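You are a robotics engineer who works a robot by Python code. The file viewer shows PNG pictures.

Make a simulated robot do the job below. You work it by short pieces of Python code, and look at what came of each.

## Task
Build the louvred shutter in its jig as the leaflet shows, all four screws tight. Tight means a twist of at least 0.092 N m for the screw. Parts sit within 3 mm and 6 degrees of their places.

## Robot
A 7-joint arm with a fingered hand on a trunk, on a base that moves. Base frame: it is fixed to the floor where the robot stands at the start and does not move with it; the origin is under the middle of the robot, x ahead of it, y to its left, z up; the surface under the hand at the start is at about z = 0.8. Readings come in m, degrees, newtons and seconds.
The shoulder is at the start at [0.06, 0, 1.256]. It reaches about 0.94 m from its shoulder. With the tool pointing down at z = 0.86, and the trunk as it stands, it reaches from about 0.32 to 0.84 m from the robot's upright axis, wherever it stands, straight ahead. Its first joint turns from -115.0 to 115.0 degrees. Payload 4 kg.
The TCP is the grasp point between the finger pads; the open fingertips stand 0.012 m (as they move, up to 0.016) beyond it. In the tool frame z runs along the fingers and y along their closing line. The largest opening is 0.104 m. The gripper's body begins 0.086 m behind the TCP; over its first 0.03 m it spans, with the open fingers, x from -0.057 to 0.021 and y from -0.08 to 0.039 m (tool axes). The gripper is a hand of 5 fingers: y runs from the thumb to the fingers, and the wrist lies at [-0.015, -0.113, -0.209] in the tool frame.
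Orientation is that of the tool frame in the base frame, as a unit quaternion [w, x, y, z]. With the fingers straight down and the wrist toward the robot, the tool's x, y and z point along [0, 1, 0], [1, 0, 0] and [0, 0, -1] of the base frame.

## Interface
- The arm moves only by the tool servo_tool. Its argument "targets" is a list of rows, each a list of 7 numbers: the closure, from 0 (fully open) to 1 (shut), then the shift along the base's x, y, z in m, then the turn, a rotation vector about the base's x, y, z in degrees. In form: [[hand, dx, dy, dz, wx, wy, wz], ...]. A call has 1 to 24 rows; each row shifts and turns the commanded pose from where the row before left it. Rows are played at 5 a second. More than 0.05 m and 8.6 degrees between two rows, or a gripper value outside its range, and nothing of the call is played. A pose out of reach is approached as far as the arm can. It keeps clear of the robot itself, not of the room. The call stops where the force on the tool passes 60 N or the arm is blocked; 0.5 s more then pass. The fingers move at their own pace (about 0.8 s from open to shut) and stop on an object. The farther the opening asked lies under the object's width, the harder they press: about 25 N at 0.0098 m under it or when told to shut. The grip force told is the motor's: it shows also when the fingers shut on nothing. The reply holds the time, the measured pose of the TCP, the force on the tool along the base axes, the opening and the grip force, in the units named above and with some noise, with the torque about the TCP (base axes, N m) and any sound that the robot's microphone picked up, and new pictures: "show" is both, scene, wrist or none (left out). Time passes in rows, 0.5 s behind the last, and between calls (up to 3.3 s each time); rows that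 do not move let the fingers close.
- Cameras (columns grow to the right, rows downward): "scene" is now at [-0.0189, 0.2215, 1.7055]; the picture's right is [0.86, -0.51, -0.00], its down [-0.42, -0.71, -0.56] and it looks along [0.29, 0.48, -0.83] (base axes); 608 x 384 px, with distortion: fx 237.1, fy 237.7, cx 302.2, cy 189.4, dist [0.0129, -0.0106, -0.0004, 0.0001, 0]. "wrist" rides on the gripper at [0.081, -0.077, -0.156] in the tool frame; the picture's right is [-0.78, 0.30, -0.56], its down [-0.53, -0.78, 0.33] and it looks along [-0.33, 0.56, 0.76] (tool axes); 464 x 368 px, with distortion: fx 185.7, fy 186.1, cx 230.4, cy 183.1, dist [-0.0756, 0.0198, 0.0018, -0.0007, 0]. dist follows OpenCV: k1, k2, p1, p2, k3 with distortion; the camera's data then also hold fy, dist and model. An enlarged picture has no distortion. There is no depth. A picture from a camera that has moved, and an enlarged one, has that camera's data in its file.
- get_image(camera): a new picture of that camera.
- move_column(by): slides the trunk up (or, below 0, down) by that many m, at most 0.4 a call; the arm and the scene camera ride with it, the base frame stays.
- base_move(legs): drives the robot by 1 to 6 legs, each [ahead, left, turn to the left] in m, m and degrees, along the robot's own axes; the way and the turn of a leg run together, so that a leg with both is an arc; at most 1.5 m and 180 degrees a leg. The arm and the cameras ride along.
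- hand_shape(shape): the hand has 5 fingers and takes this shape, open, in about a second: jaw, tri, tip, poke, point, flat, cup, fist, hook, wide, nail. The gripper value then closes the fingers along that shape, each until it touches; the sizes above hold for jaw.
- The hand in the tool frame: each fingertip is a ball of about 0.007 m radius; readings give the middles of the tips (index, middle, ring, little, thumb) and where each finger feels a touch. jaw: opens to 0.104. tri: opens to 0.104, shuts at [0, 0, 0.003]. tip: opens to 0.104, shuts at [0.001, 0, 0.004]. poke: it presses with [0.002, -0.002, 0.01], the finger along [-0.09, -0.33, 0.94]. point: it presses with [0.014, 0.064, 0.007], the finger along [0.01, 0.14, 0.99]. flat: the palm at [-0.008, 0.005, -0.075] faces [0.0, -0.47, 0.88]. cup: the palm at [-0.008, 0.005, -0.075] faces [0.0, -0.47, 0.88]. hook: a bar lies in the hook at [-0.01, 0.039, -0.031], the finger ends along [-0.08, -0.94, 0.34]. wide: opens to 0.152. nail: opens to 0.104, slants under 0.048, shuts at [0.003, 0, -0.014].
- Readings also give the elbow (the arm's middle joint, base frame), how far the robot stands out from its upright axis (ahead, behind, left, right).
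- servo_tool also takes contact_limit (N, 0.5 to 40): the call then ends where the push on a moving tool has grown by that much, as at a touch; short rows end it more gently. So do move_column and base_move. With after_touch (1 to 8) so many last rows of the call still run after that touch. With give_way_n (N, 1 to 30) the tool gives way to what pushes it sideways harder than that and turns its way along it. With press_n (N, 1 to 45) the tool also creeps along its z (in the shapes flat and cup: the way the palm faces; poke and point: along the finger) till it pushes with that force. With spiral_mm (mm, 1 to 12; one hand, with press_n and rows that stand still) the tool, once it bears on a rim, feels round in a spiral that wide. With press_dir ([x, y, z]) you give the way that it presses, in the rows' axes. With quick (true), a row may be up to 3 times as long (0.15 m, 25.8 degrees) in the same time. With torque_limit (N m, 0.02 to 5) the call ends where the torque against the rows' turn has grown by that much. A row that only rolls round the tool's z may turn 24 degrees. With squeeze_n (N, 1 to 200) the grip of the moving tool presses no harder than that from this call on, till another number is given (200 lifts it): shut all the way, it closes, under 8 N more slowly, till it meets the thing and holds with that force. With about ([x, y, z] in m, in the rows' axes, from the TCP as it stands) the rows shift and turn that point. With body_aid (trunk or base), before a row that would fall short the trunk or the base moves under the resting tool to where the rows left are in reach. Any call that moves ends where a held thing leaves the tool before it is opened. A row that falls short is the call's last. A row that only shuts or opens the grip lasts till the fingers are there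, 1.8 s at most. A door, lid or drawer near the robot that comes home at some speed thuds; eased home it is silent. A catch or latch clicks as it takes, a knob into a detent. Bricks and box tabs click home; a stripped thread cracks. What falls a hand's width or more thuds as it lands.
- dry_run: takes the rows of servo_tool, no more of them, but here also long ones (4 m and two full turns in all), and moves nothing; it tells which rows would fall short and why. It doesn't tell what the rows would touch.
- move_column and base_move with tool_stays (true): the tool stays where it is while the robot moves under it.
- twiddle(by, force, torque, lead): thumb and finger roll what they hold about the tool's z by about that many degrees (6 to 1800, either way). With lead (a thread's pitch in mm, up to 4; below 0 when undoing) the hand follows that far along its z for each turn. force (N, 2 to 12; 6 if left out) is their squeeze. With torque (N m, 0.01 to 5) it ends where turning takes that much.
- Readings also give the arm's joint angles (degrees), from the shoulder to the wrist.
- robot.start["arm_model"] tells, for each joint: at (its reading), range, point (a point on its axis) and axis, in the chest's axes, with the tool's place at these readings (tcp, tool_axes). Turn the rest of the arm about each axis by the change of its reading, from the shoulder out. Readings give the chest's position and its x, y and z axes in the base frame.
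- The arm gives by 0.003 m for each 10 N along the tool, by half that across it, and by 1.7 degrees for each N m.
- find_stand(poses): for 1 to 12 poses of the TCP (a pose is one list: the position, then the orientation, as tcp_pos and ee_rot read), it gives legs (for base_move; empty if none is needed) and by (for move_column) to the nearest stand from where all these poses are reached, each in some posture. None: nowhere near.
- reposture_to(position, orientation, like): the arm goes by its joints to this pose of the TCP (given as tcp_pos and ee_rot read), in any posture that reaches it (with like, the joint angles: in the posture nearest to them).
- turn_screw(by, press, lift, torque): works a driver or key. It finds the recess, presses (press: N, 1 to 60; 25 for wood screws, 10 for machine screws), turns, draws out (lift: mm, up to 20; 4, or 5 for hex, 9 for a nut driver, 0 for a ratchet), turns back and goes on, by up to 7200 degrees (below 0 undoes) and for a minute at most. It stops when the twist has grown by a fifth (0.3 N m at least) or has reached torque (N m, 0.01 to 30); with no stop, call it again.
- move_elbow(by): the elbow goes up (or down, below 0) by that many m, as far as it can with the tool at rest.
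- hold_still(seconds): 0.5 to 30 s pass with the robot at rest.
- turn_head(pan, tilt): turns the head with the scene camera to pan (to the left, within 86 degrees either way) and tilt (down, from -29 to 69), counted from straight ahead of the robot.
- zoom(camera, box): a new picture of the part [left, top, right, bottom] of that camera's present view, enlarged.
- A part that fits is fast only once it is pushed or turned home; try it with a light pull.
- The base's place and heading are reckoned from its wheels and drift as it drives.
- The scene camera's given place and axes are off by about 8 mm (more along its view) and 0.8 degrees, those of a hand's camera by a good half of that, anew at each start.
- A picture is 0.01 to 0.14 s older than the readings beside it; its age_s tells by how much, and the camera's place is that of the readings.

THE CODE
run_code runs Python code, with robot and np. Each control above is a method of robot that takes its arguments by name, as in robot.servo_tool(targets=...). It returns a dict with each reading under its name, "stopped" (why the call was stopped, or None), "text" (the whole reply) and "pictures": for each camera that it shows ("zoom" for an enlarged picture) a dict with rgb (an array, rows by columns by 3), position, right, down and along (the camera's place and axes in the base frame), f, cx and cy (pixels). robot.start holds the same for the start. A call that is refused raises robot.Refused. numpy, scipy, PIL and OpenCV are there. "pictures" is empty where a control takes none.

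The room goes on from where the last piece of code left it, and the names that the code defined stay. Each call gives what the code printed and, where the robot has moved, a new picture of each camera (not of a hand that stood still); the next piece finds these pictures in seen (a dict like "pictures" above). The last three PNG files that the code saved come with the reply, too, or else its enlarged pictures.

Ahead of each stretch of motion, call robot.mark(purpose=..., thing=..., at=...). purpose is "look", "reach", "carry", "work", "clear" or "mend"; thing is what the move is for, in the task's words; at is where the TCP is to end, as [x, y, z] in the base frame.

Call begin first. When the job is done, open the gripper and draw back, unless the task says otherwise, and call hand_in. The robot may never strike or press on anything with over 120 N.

Request:
begin()

```text
The code runs in /workdir/runs/start0.
time: 0.0
tcp_pos: [0.4092, 0.2275, 1.0571]
ee_rot: [0.001, 0.707, 0.707, -0.001]
ft_force: [-0.9, -0.2, 0.0]
torque: [0.06, 0.0, 0.01]
opening: 0.1038
grasp_force: 0.0
shape: jaw
fingertips: [[0.0058, 0.0578, 0.0035], [-0.0107, 0.0599, 0.0037], [-0.0274, 0.0592, 0.0003], [-0.0429, 0.0571, -0.0195], [-0.0009, -0.0588, 0.0014]]
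joint angles: [-37.9, 24.8, 4.6, 126.4, -91.8, 25.5, 126.8]
elbow: [0.1759, 0.0878, 1.5739]
trunk travel left (down, up): [-0.836, 0.154]
robot x, y, heading: [-0.001, 0.0028, -0.1]
stands out: [0.485, 0.276, 0.281, 0.276]
chest position: [0.0007, 0.0016, 1.2554]
chest axes: [[1.0, 0.0, -0.0009], [0.0, 1.0, -0.0014], [0.0009, 0.0014, 1.0]]
head pan, tilt: [59.2, 55.8]
at 0 s; pictures: scene, wrist
```

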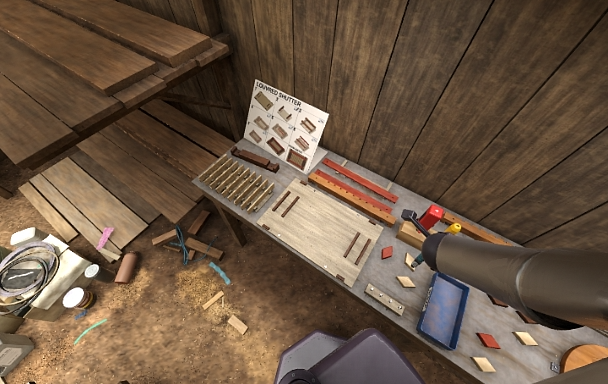

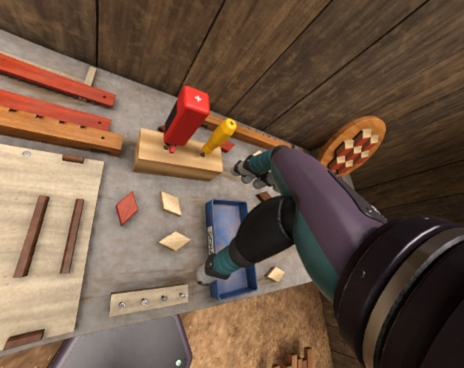

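```python
print(robot.start.keys())
print(robot.start['arm_model'])
for k,v in robot.start['pictures'].items(): print(k,{a:b for a,b in v.items() if a!='rgb'})
from PIL import Image
z=robot.zoom(camera='scene',box=[235,72,335,178]); print({a:b for a,b in z['pictures']['zoom'].items() if a!='rgb'}, z['pictures']['zoom']['rgb'].shape)
z=robot.zoom(camera='scene',box=[185,135,305,225])
z=robot.zoom(camera='scene',box=[250,150,420,300])
```

```text
dict_keys(['stopped', 'text', 'time', 'tcp_pos', 'ee_rot', 'ft_force', 'torque', 'opening', 'grasp_force', 'shape', 'fingertips', 'joint angles', 'elbow', 'trunk travel left (down, up)', 'robot x, y, heading', 'stands out', 'chest position', 'chest axes', 'head pan, tilt', 'pictures', 'arm_model'])
{'at': [-37.89, 24.83, 4.64, 126.44, -91.8, 25.5, 126.77], 'range': [[-112.0, 112.0], [-18.0, 155.0], [-147.0, 147.0], [2.0, 152.0], [-164.0, 164.0], [-115.0, 115.0], [-172.0, 172.0]], 'point': [[0.0589, -0.0016, -0.0998], [0.0588, -0.0018, 0.0002], [0.0936, 0.0252, 0.0955], [0.1746, 0.0881, 0.318], [0.2125, 0.1269, 0.22], [0.293, 0.2093, 0.0118], [0.3352, 0.2094, -0.0441]], 'axis': [[0.0009, 0.0014, -1.0], [-0.6142, 0.7892, 0.0005], [0.3306, 0.2567, 0.9082], [-0.6701, 0.7415, 0.0344], [0.3383, 0.3463, -0.875], [-0.6393, -0.5977, -0.4838], [0.6026, 0.0014, -0.798]], 'slides': [False, False, False, False, False, False, False], 'tcp': [0.4067, 0.2246, -0.1973], 'tool_axes': [[0.0, 1.0, 0.0017], [1.0, 0.0, 0.001], [0.001, 0.0017, -1.0]]}
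scene {'position': array([-0.0189,  0.2215,  1.7055]), 'right': array([ 8.588e-01, -5.123e-01, -1.000e-04]), 'down': array([-0.4243, -0.7112, -0.5605]), 'along': array([ 0.2871,  0.4814, -0.8281]), 'f': 237.1, 'cx': 302.2, 'cy': 189.4, 'fy': 237.7, 'dist': array([ 0.0129, -0.0106, -0.0004,  0.0001,  0.    ]), 'model': 'radial', 'age_s': 0.039}
wrist {'position': array([0.3312, 0.3092, 1.2121]), 'right': array([ 0.2968, -0.7758,  0.5569]), 'down': array([-0.7769, -0.5353, -0.3316]), 'along': array([ 0.5553, -0.3342, -0.7615]), 'f': 185.7, 'cx': 230.4, 'cy': 183.1, 'fy': 186.1, 'dist': array([-0.0756,  0.0198,  0.0018, -0.0007,  0.    ]), 'model': 'radial', 'age_s': 0.028}
{'position': array([-0.0189,  0.2215,  1.7055]), 'right': array([ 8.588e-01, -5.123e-01, -1.000e-04]), 'down': array([-0.4243, -0.7112, -0.5605]), 'along': array([ 0.2871,  0.4814, -0.8281]), 'f': 864.3, 'cx': 366.5, 'cy': 425.3, 'age_s': 0.039} (384, 608, 3)
at 0 s; pictures: 002_zoom.png, 003_zoom.png, 004_zoom.png
```

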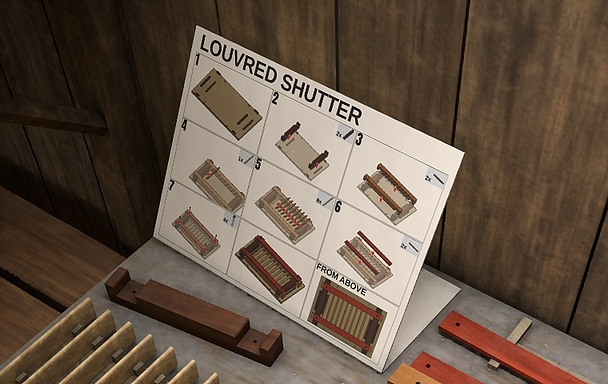

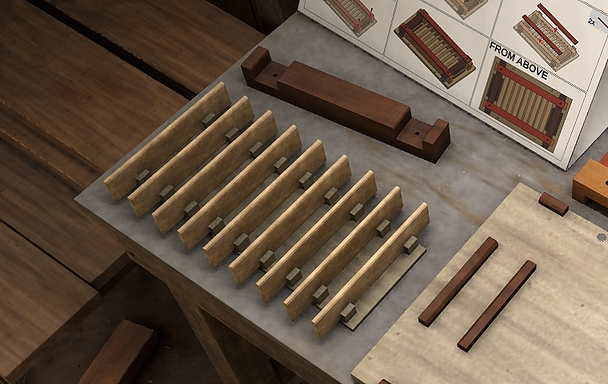

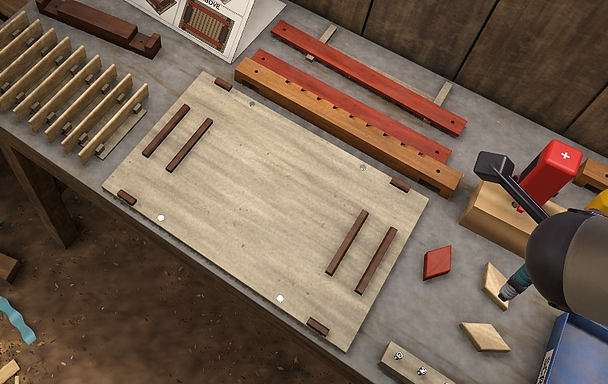

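```python
import cv2
def zs(cam,box,name=None,scale=2):
    z=robot.zoom(camera=cam,box=box)['pictures']['zoom']
    if name:
        im=Image.fromarray(z['rgb']); im=im.resize((im.width*scale,im.height*scale),Image.LANCZOS); im.save(name)
    return z
a=zs('scene',[245,84,300,125],'a.png')
b=zs('scene',[280,100,330,145],'b.png')
c=zs('scene',[240,112,300,155],'c.png')
```

```text
at 0 s; pictures: a.png, b.png, c.png
```

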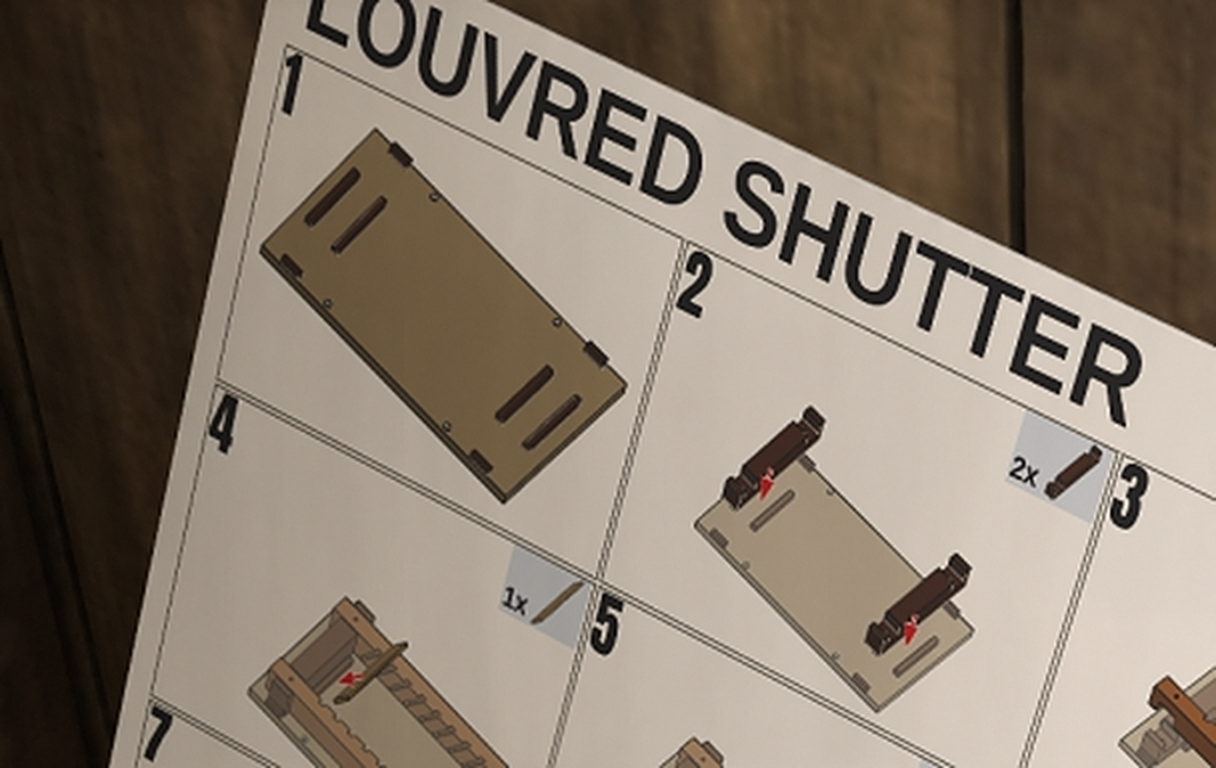

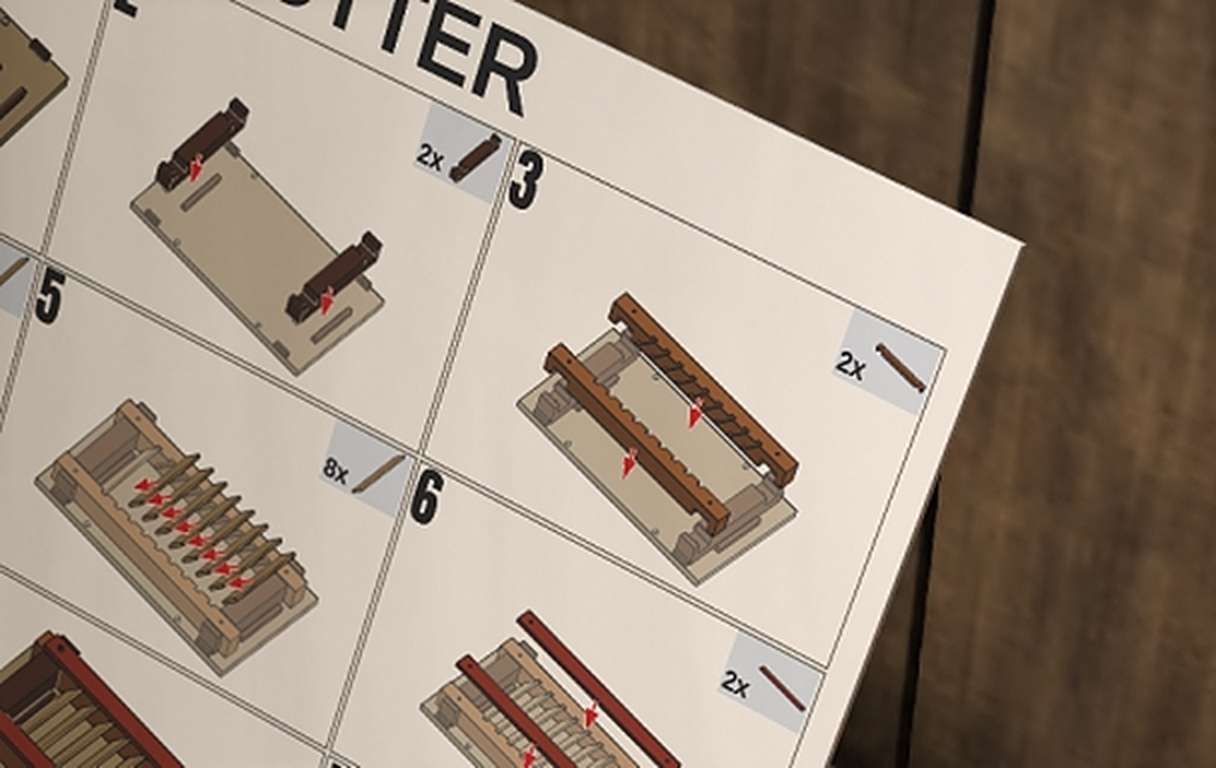

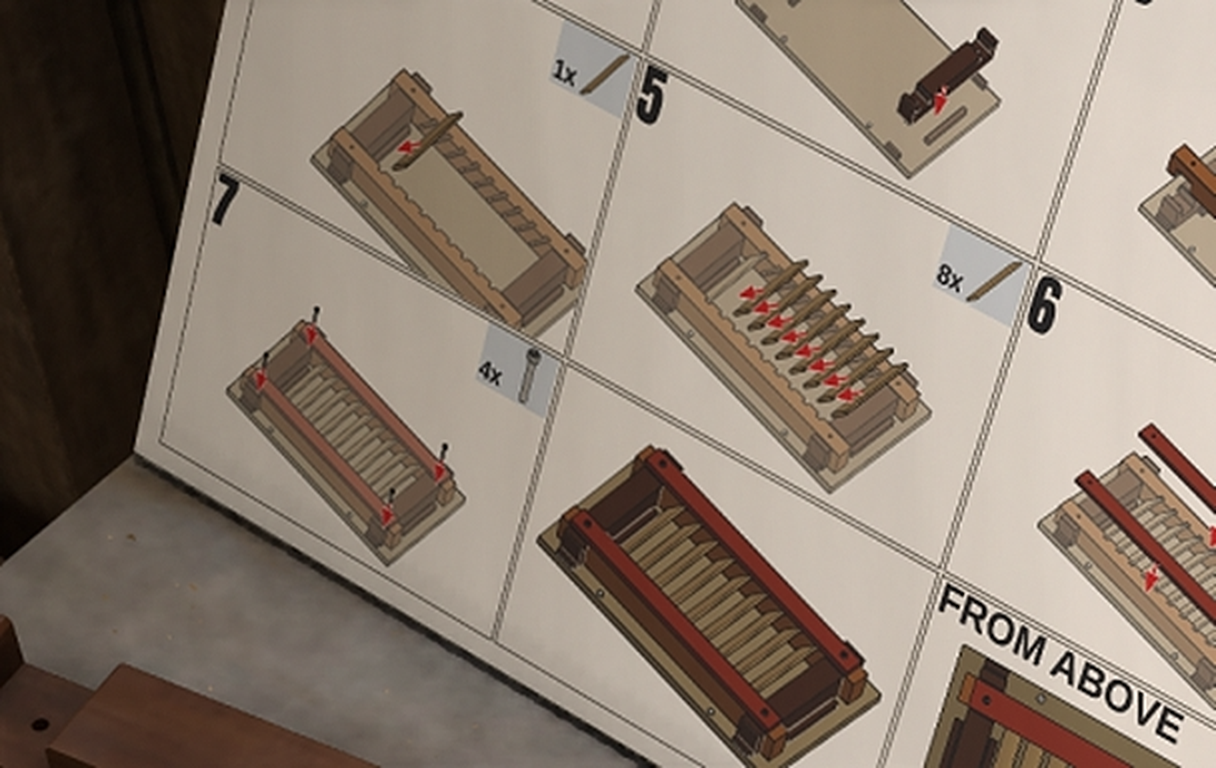

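```python
a=zs('scene',[270,130,325,175],'a.png')
b=zs('scene',[380,190,540,310],'b.png')
c=zs('scene',[400,270,608,384],'c.png')
```

```text
at 0 s; pictures: a.png, b.png, c.png
```

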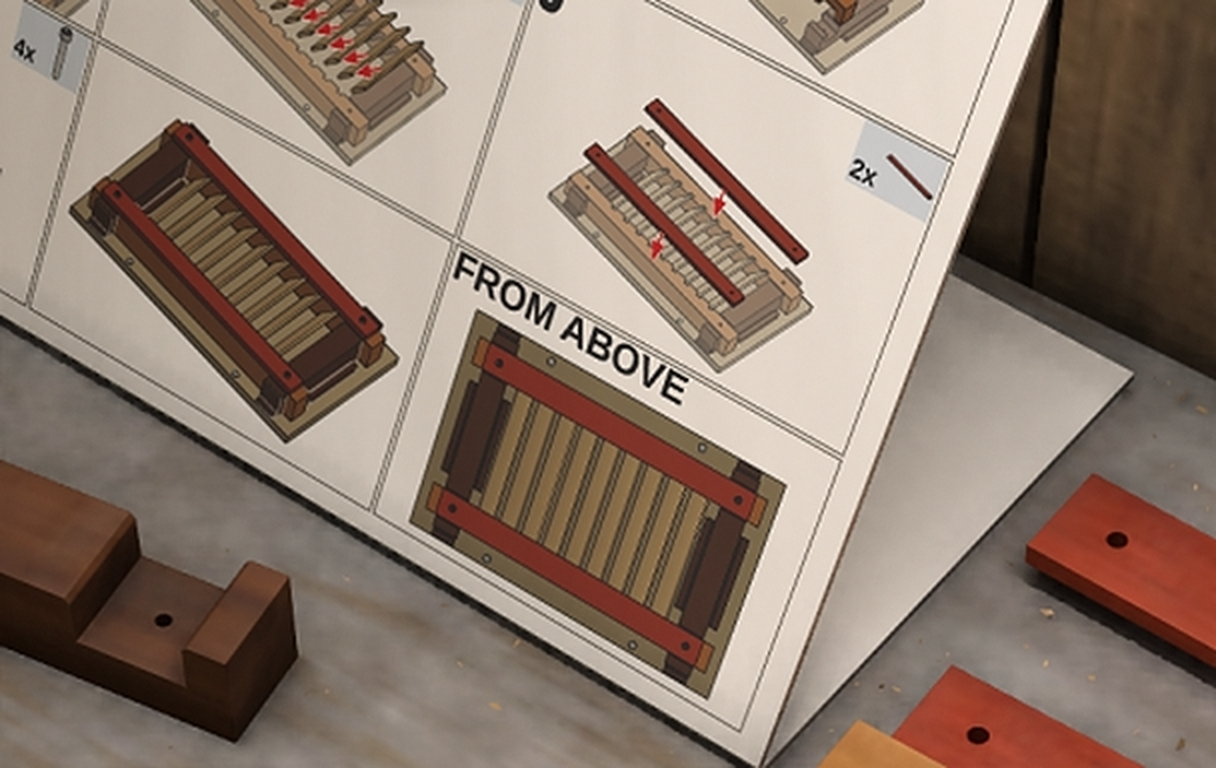

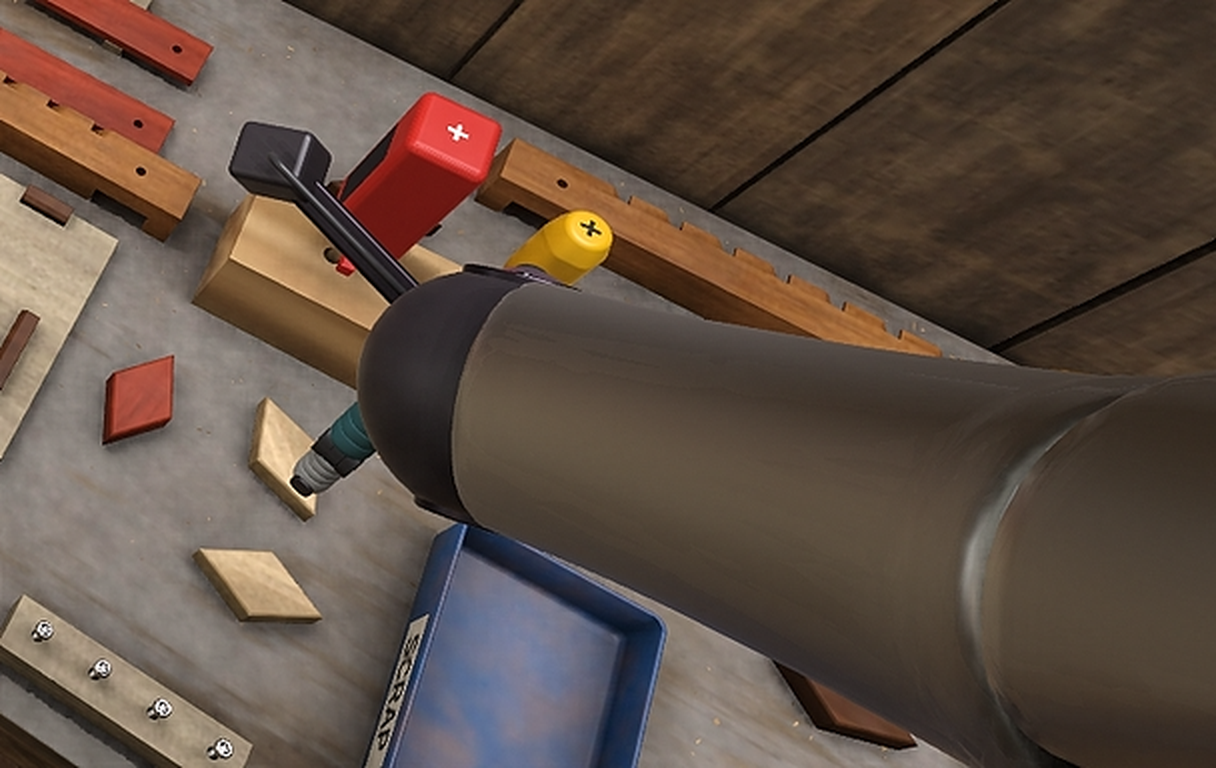

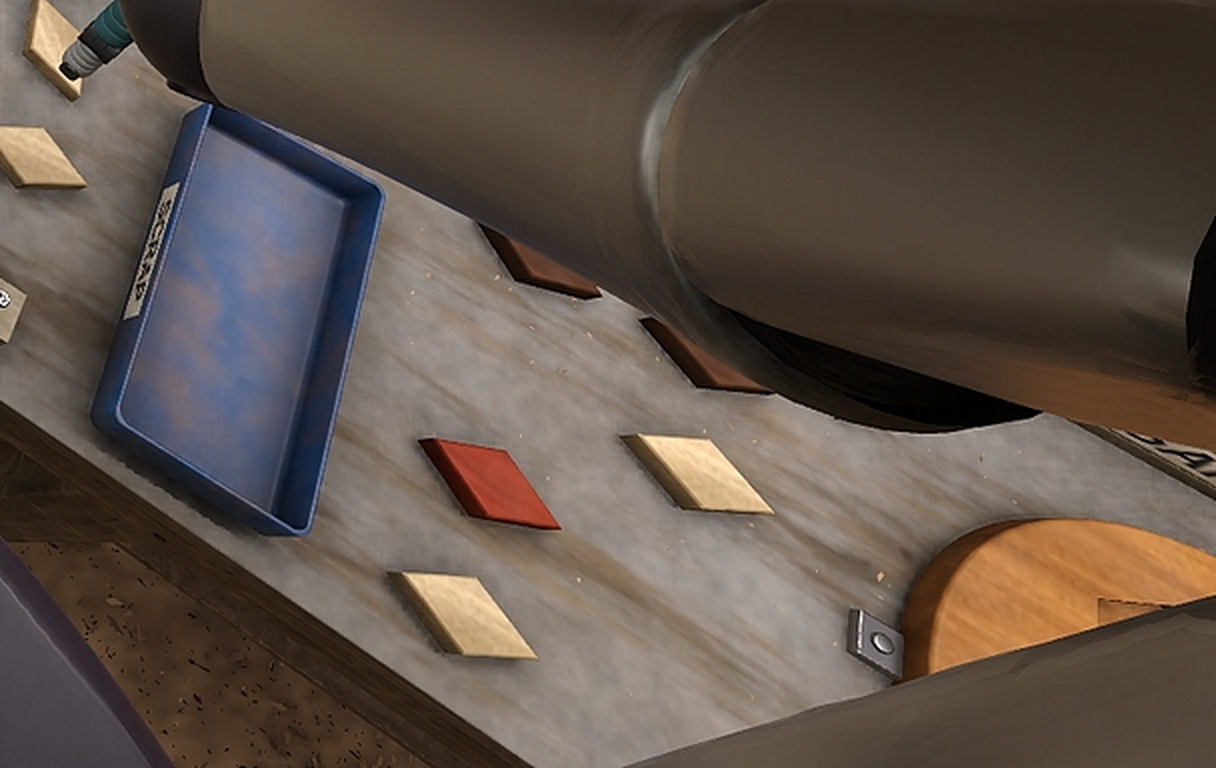

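```python
a=zs('wrist',[120,70,310,200],'a.png')
b=zs('wrist',[90,260,210,340],'b.png')
c=zs('wrist',[0,40,140,180],'c.png')
```

```text
at 0 s; pictures: a.png, b.png, c.png
```

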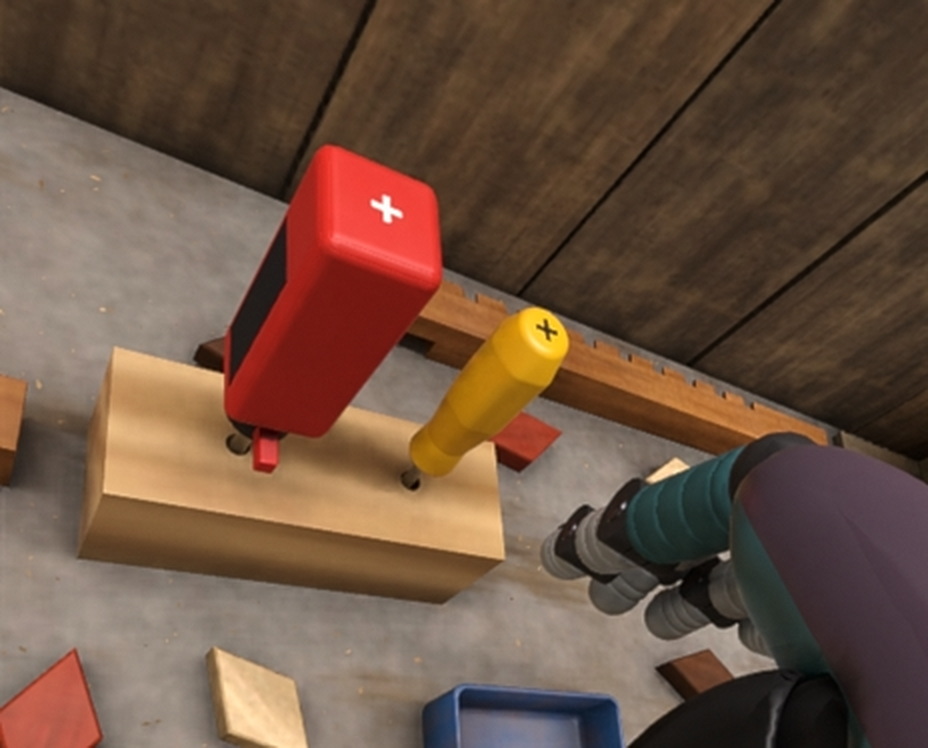

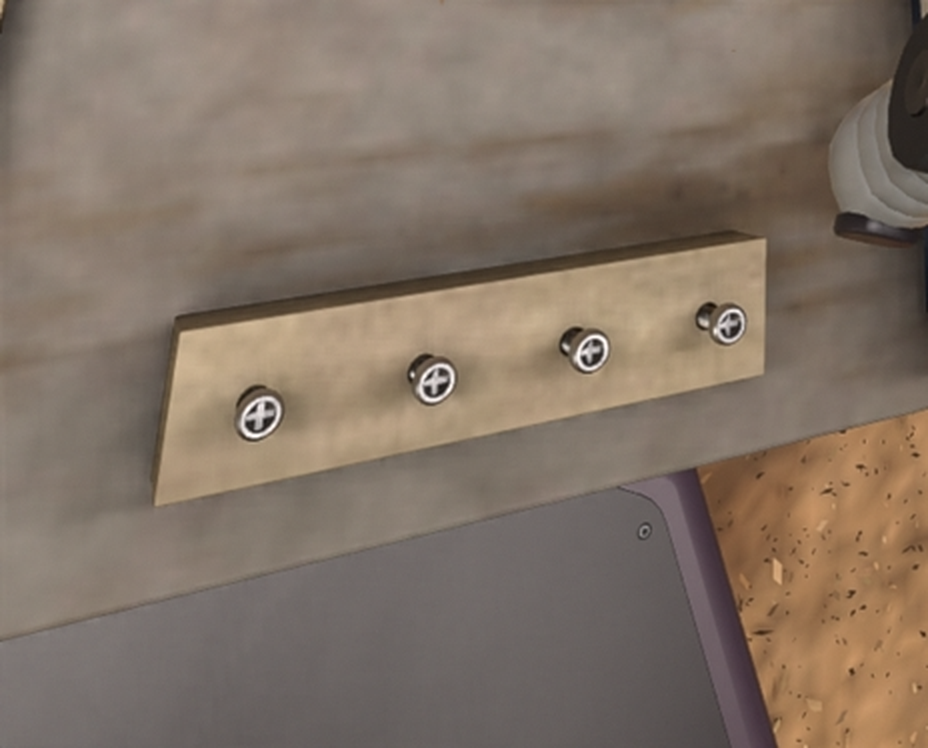

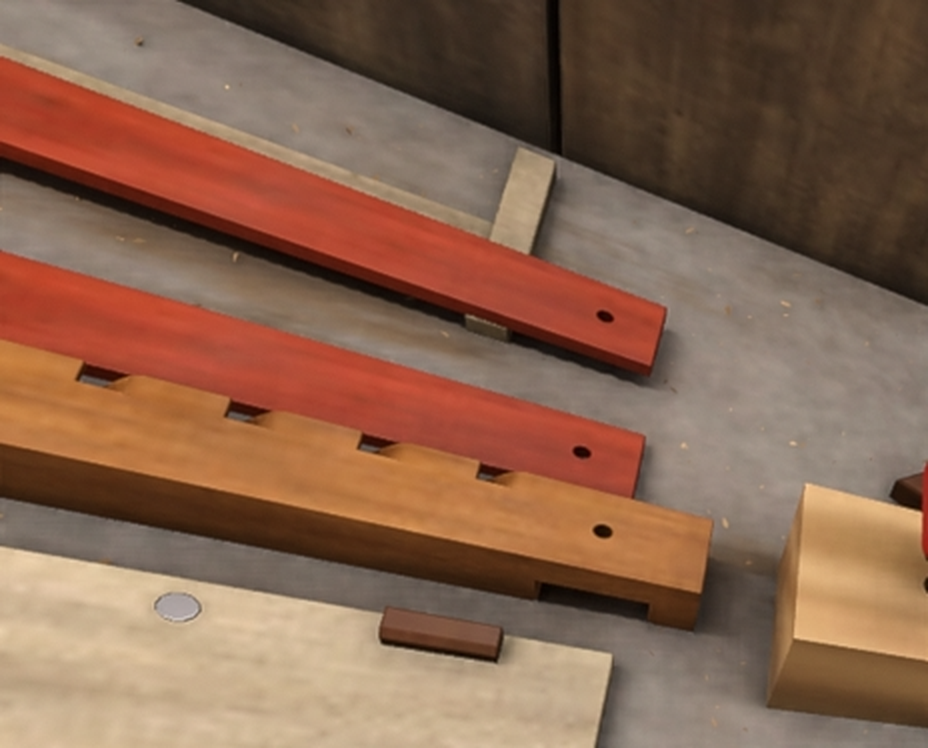

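```python
from scipy.spatial.transform import Rotation as Rot
def ray(p,u,v):
    fy=p.get('fy',p['f'])
    if 'dist' in p:
        K=np.array([[p['f'],0,p['cx']],[0,fy,p['cy']],[0,0,1]])
        x,y=cv2.undistortPoints(np.array([[[u,v]]],float),K,np.array(p['dist']))[0,0]
    else: x,y=(u-p['cx'])/p['f'],(v-p['cy'])/fy
    d=p['right']*x+p['down']*y+p['along']
    return np.array(p['position']),d/np.linalg.norm(d)
def onz(p,u,v,z):
    o,d=ray(p,u,v); return o+d*(z-o[2])/d[2]
def proj(p,X):
    X=np.array(X,float)-p['position']; x=X@p['right']/(X@p['along']); y=X@p['down']/(X@p['along'])
    if 'dist' in p:
        k1,k2,p1,p2,k3=p['dist']; r2=x*x+y*y; f=1+k1*r2+k2*r2*r2+k3*r2**3
        x,y=x*f+2*p1*x*y+p2*(r2+2*x*x), y*f+p1*(r2+2*y*y)+2*p2*x*y
    return np.array([p['cx']+p['f']*x,p['cy']+p.get('fy',p['f'])*y])
def tri(*obs):
    A=np.zeros((3,3));b=np.zeros(3);R=[]
    for p,u,v in obs:
        o,d=ray(p,u,v); M=np.eye(3)-np.outer(d,d);A+=M;b+=M@o;R.append((o,M))
    X=np.linalg.solve(A,b); return X,[np.linalg.norm(M@(X-o)) for o,M in R]
np.set_printoptions(precision=4,suppress=True,linewidth=160)
S0=robot.start['pictures']['scene'];W0=robot.start['pictures']['wrist']
for n,(u,v) in dict(jigNL=(257,223),jigFL=(297,179),jigFR=(384,228),jigNR=(352,287),benchNL=(192,181),benchFL=(240,139),rail1=(232,152),rail1b=(278,170),scr=(385,298),drv=(424,228),stile2=(445,212),stile2b=(505,243),scrap=(440,310)).items():
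    print(n,onz(S0,u,v,0.8))
a=zs('wrist',[280,90,420,230],'a.png')
im=Image.fromarray(S0['rgb']).resize((1824,1152),Image.LANCZOS);im.save('b.png')
```

```text
jigNL [0.0445 0.6991 0.8   ]
jigFL [0.3043 0.8117 0.8   ]
jigFR [0.4876 0.4083 0.8   ]
jigNR [0.2321 0.2921 0.8   ]
benchNL [-0.1267  1.0549  0.8   ]
benchFL [0.175  1.1994 0.8   ]
rail1 [0.1032 1.1326 0.8   ]
rail1b [0.252  0.9063 0.8   ]
scr [0.3093 0.2039 0.8   ]
drv [0.6297 0.3237 0.8   ]
stile2 [0.7643 0.3308 0.8   ]
stile2b [0.8574 0.1122 0.8   ]
scrap [0.4452 0.079  0.8   ]
at 0 s; pictures: a.png, b.png
```

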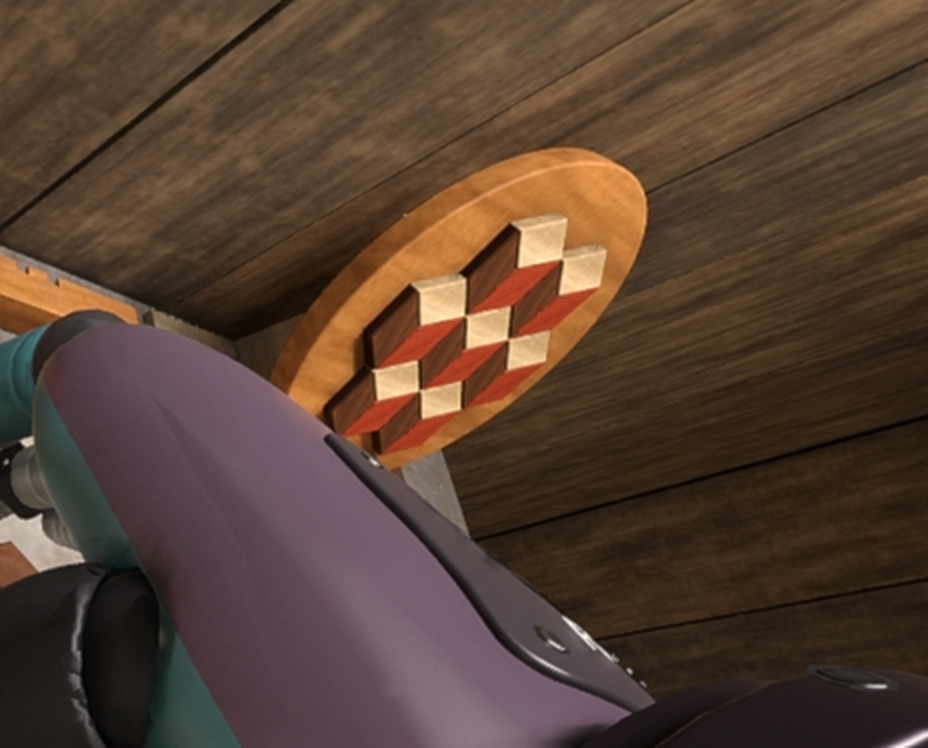

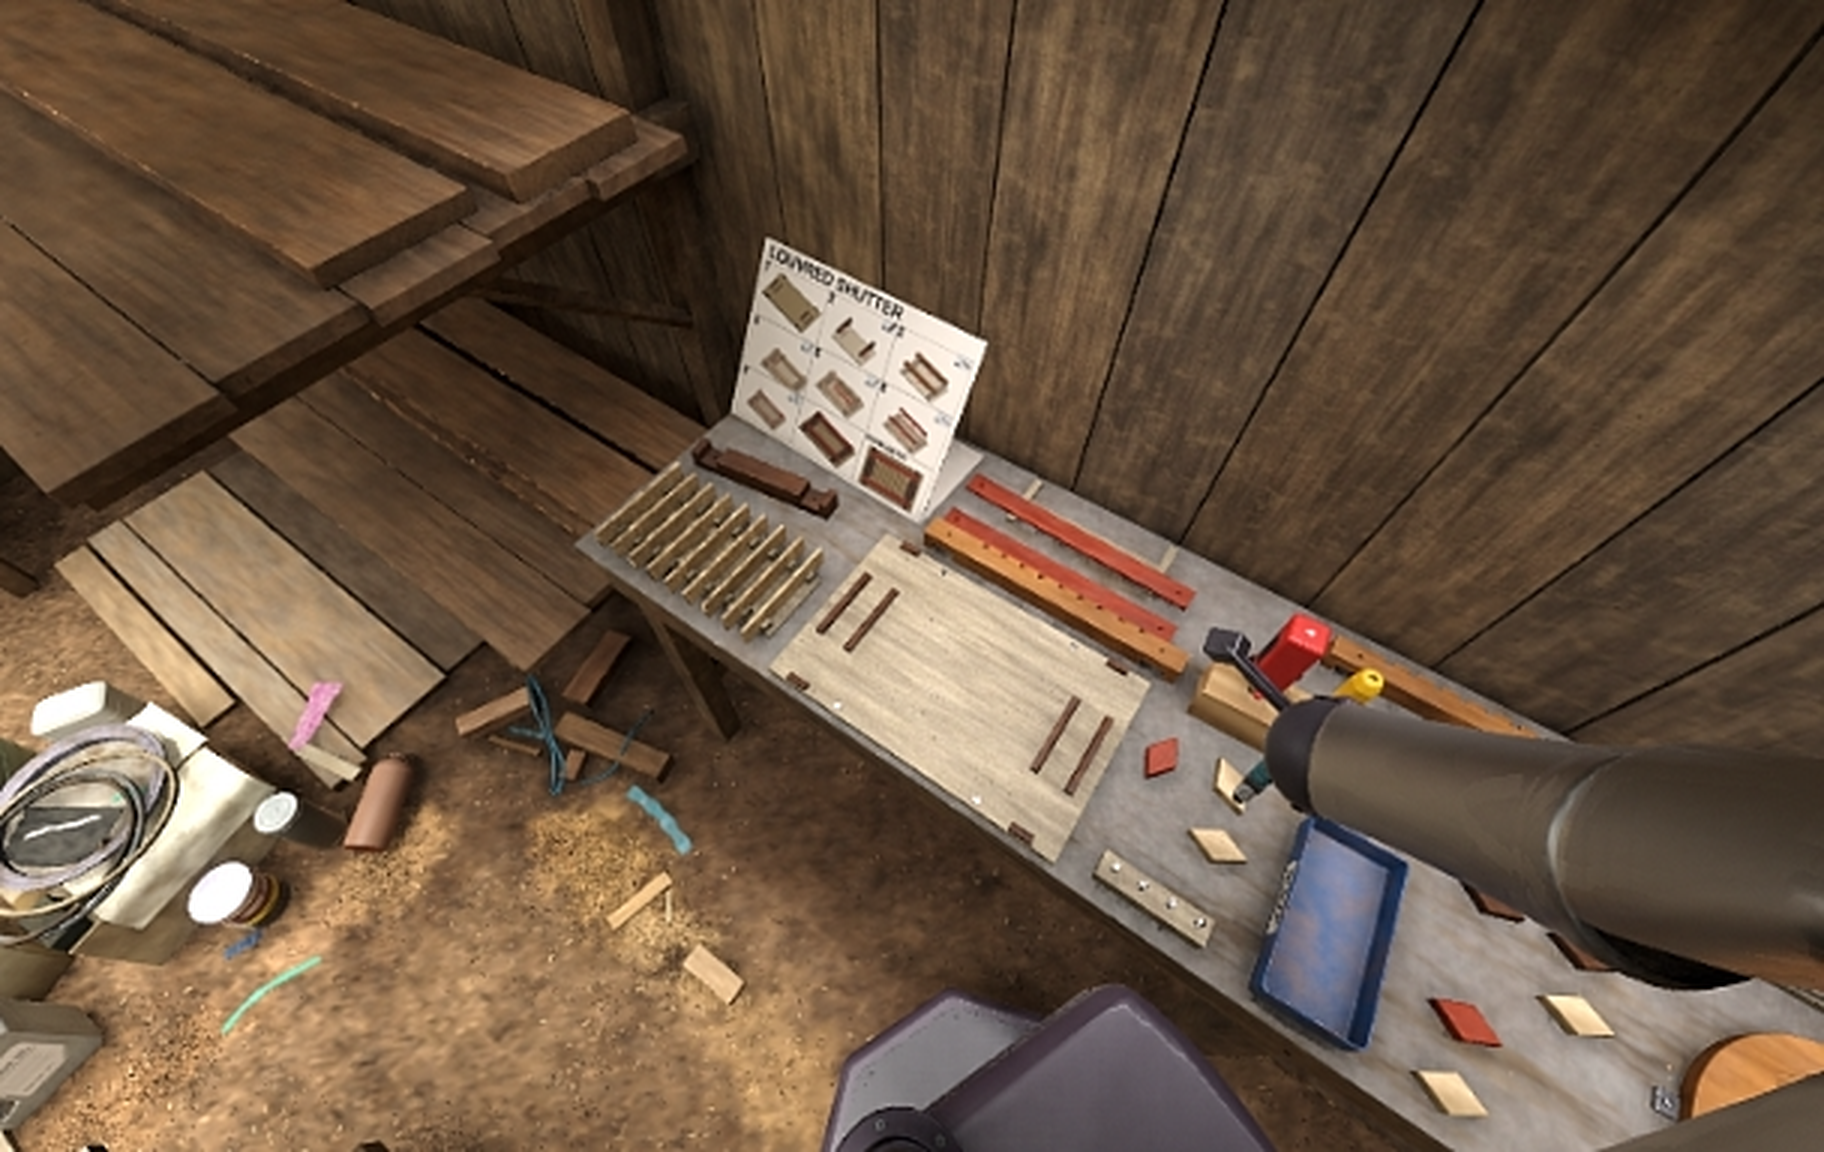

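```python
robot.mark(purpose='look',thing='second rail',at=[0.409,0.2275,1.057])
r=robot.turn_head(pan=-15,tilt=50); print(r['text'])
S1=r['pictures']['scene']; print({a:b for a,b in S1.items() if a!='rgb'})
Image.fromarray(S1['rgb']).resize((1824,1152),Image.LANCZOS).save('b.png')
```

```text
time: 1.9
tcp_pos: [0.4093, 0.2276, 1.057]
ee_rot: [0.001, 0.707, 0.707, -0.001]
ft_force: [-0.5, -0.3, 0.0]
torque: [0.0, -0.01, 0.02]
opening: 0.1038
grasp_force: 0.1
shape: jaw
fingertips: [[0.0058, 0.0578, 0.0035], [-0.0107, 0.0599, 0.0037], [-0.0274, 0.0592, 0.0003], [-0.0429, 0.0571, -0.0195], [-0.0009, -0.0588, 0.0014]]
joint angles: [-37.9, 24.9, 4.7, 126.4, -91.5, 25.5, 126.5]
elbow: [0.1759, 0.0878, 1.5739]
trunk travel left (down, up): [-0.836, 0.154]
robot x, y, heading: [-0.001, 0.0028, -0.1]
stands out: [0.485, 0.276, 0.276, 0.276]
chest position: [0.0007, 0.0015, 1.2554]
chest axes: [[1.0, 0.0, -0.0009], [0.0, 1.0, -0.0014], [0.0009, 0.0014, 1.0]]
head pan, tilt: [-14.9, 50.0]
{'position': array([0.0226, 0.1336, 1.7139]), 'right': array([-0.2572, -0.9663,  0.0016]), 'down': array([-0.7404,  0.196 , -0.643 ]), 'along': array([ 0.621 , -0.1665, -0.7659]), 'f': 237.1, 'cx': 302.2, 'cy': 189.4, 'fy': 237.7, 'dist': array([ 0.0129, -0.0106, -0.0004,  0.0001,  0.    ]), 'model': 'radial', 'age_s': 0.03}
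at 2 s; pictures: scene, wrist, b.png
```

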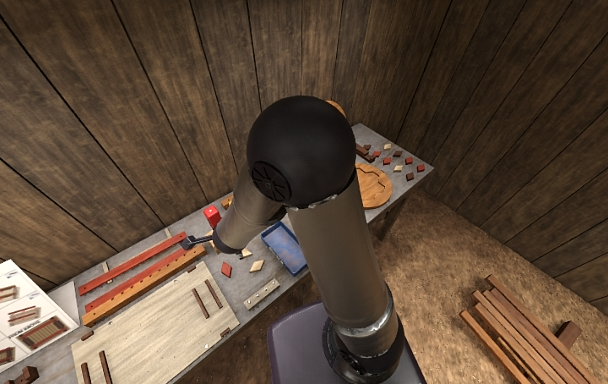

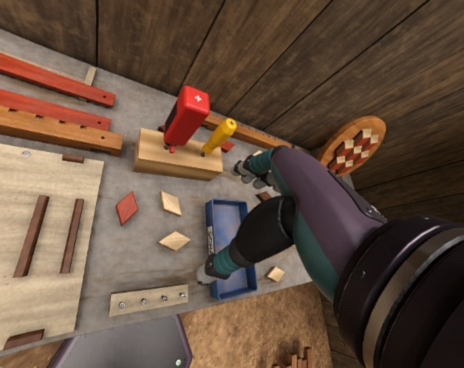

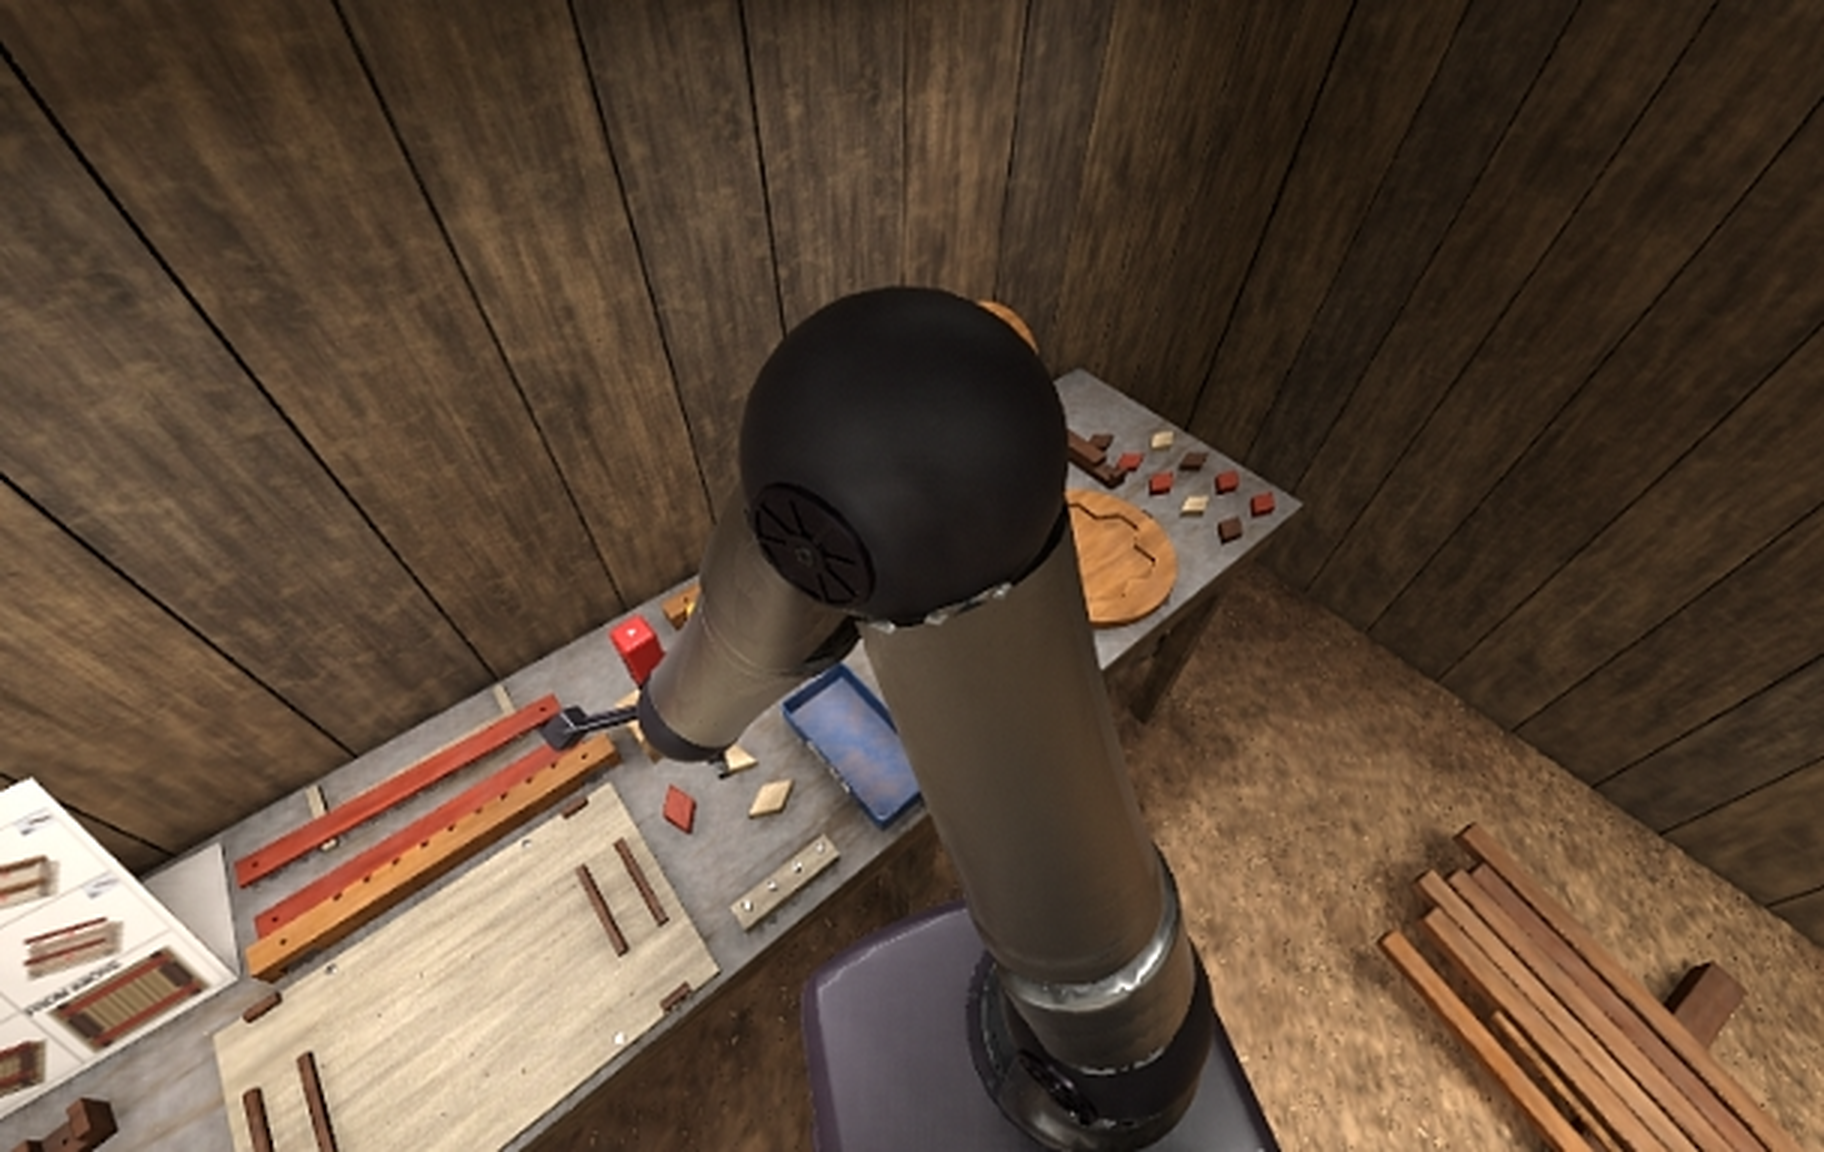

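```python
a=zs('scene',[335,110,445,215],'a.png')
for n,(u,v) in dict(FR=(1080/3,368/3),NR=(1302/3,503/3),rail=(1115/3,483/3),n1=(1100/3,670/3),n2=(500/3,1150/3),wallbase=(1420/3,672/3)).items(): print(n,onz(S1,u,v,0.8))
print(onz(S1,1420/3,672/3,0),onz(S1,1800/3,930/3,0))
for u,v in [(1382,940),(1465,828),(1590,1150),(1710,965)]: print('planks',onz(S1,u/3,v/3,0.05))
for u,v in [(700,960),(670,820),(660,760),(380,800),(280,890),(540,670),(60,560),(95,1030)]: print('floor',onz(S0,u/3,v/3,0.0))
b=zs('scene',[60,220,250,384],'b.png')
```

```text
FR [ 1.2183 -0.5792  0.8   ]
NR [ 0.7287 -0.7974  0.8   ]
rail [ 0.864  -0.4935  0.8   ]
n1 [ 0.4976 -0.2939  0.8   ]
n2 [0.139  0.5193 0.8   ]
wallbase [ 0.3725 -0.7533  0.8   ]
[ 0.6789 -1.5296  0.    ] [-0.1148 -1.8943  0.    ]
planks [ 0.1207 -0.9384  0.05  ]
planks [ 0.274 -1.285  0.05 ]
planks [-0.2821 -1.0762  0.05  ]
planks [-0.1058 -1.5756  0.05  ]
floor [-0.3106  0.5821  0.    ]
floor [-0.2642  0.888   0.    ]
floor [-0.2351  1.0366  0.    ]
floor [-0.8366  1.2836  0.    ]
floor [-1.0594  1.1862  0.    ]
floor [-0.4225  1.4301  0.    ]
floor [-1.5422  2.5065  0.    ]
floor [-1.4198  1.0866 -0.    ]
at 2 s; pictures: a.png, b.png
```

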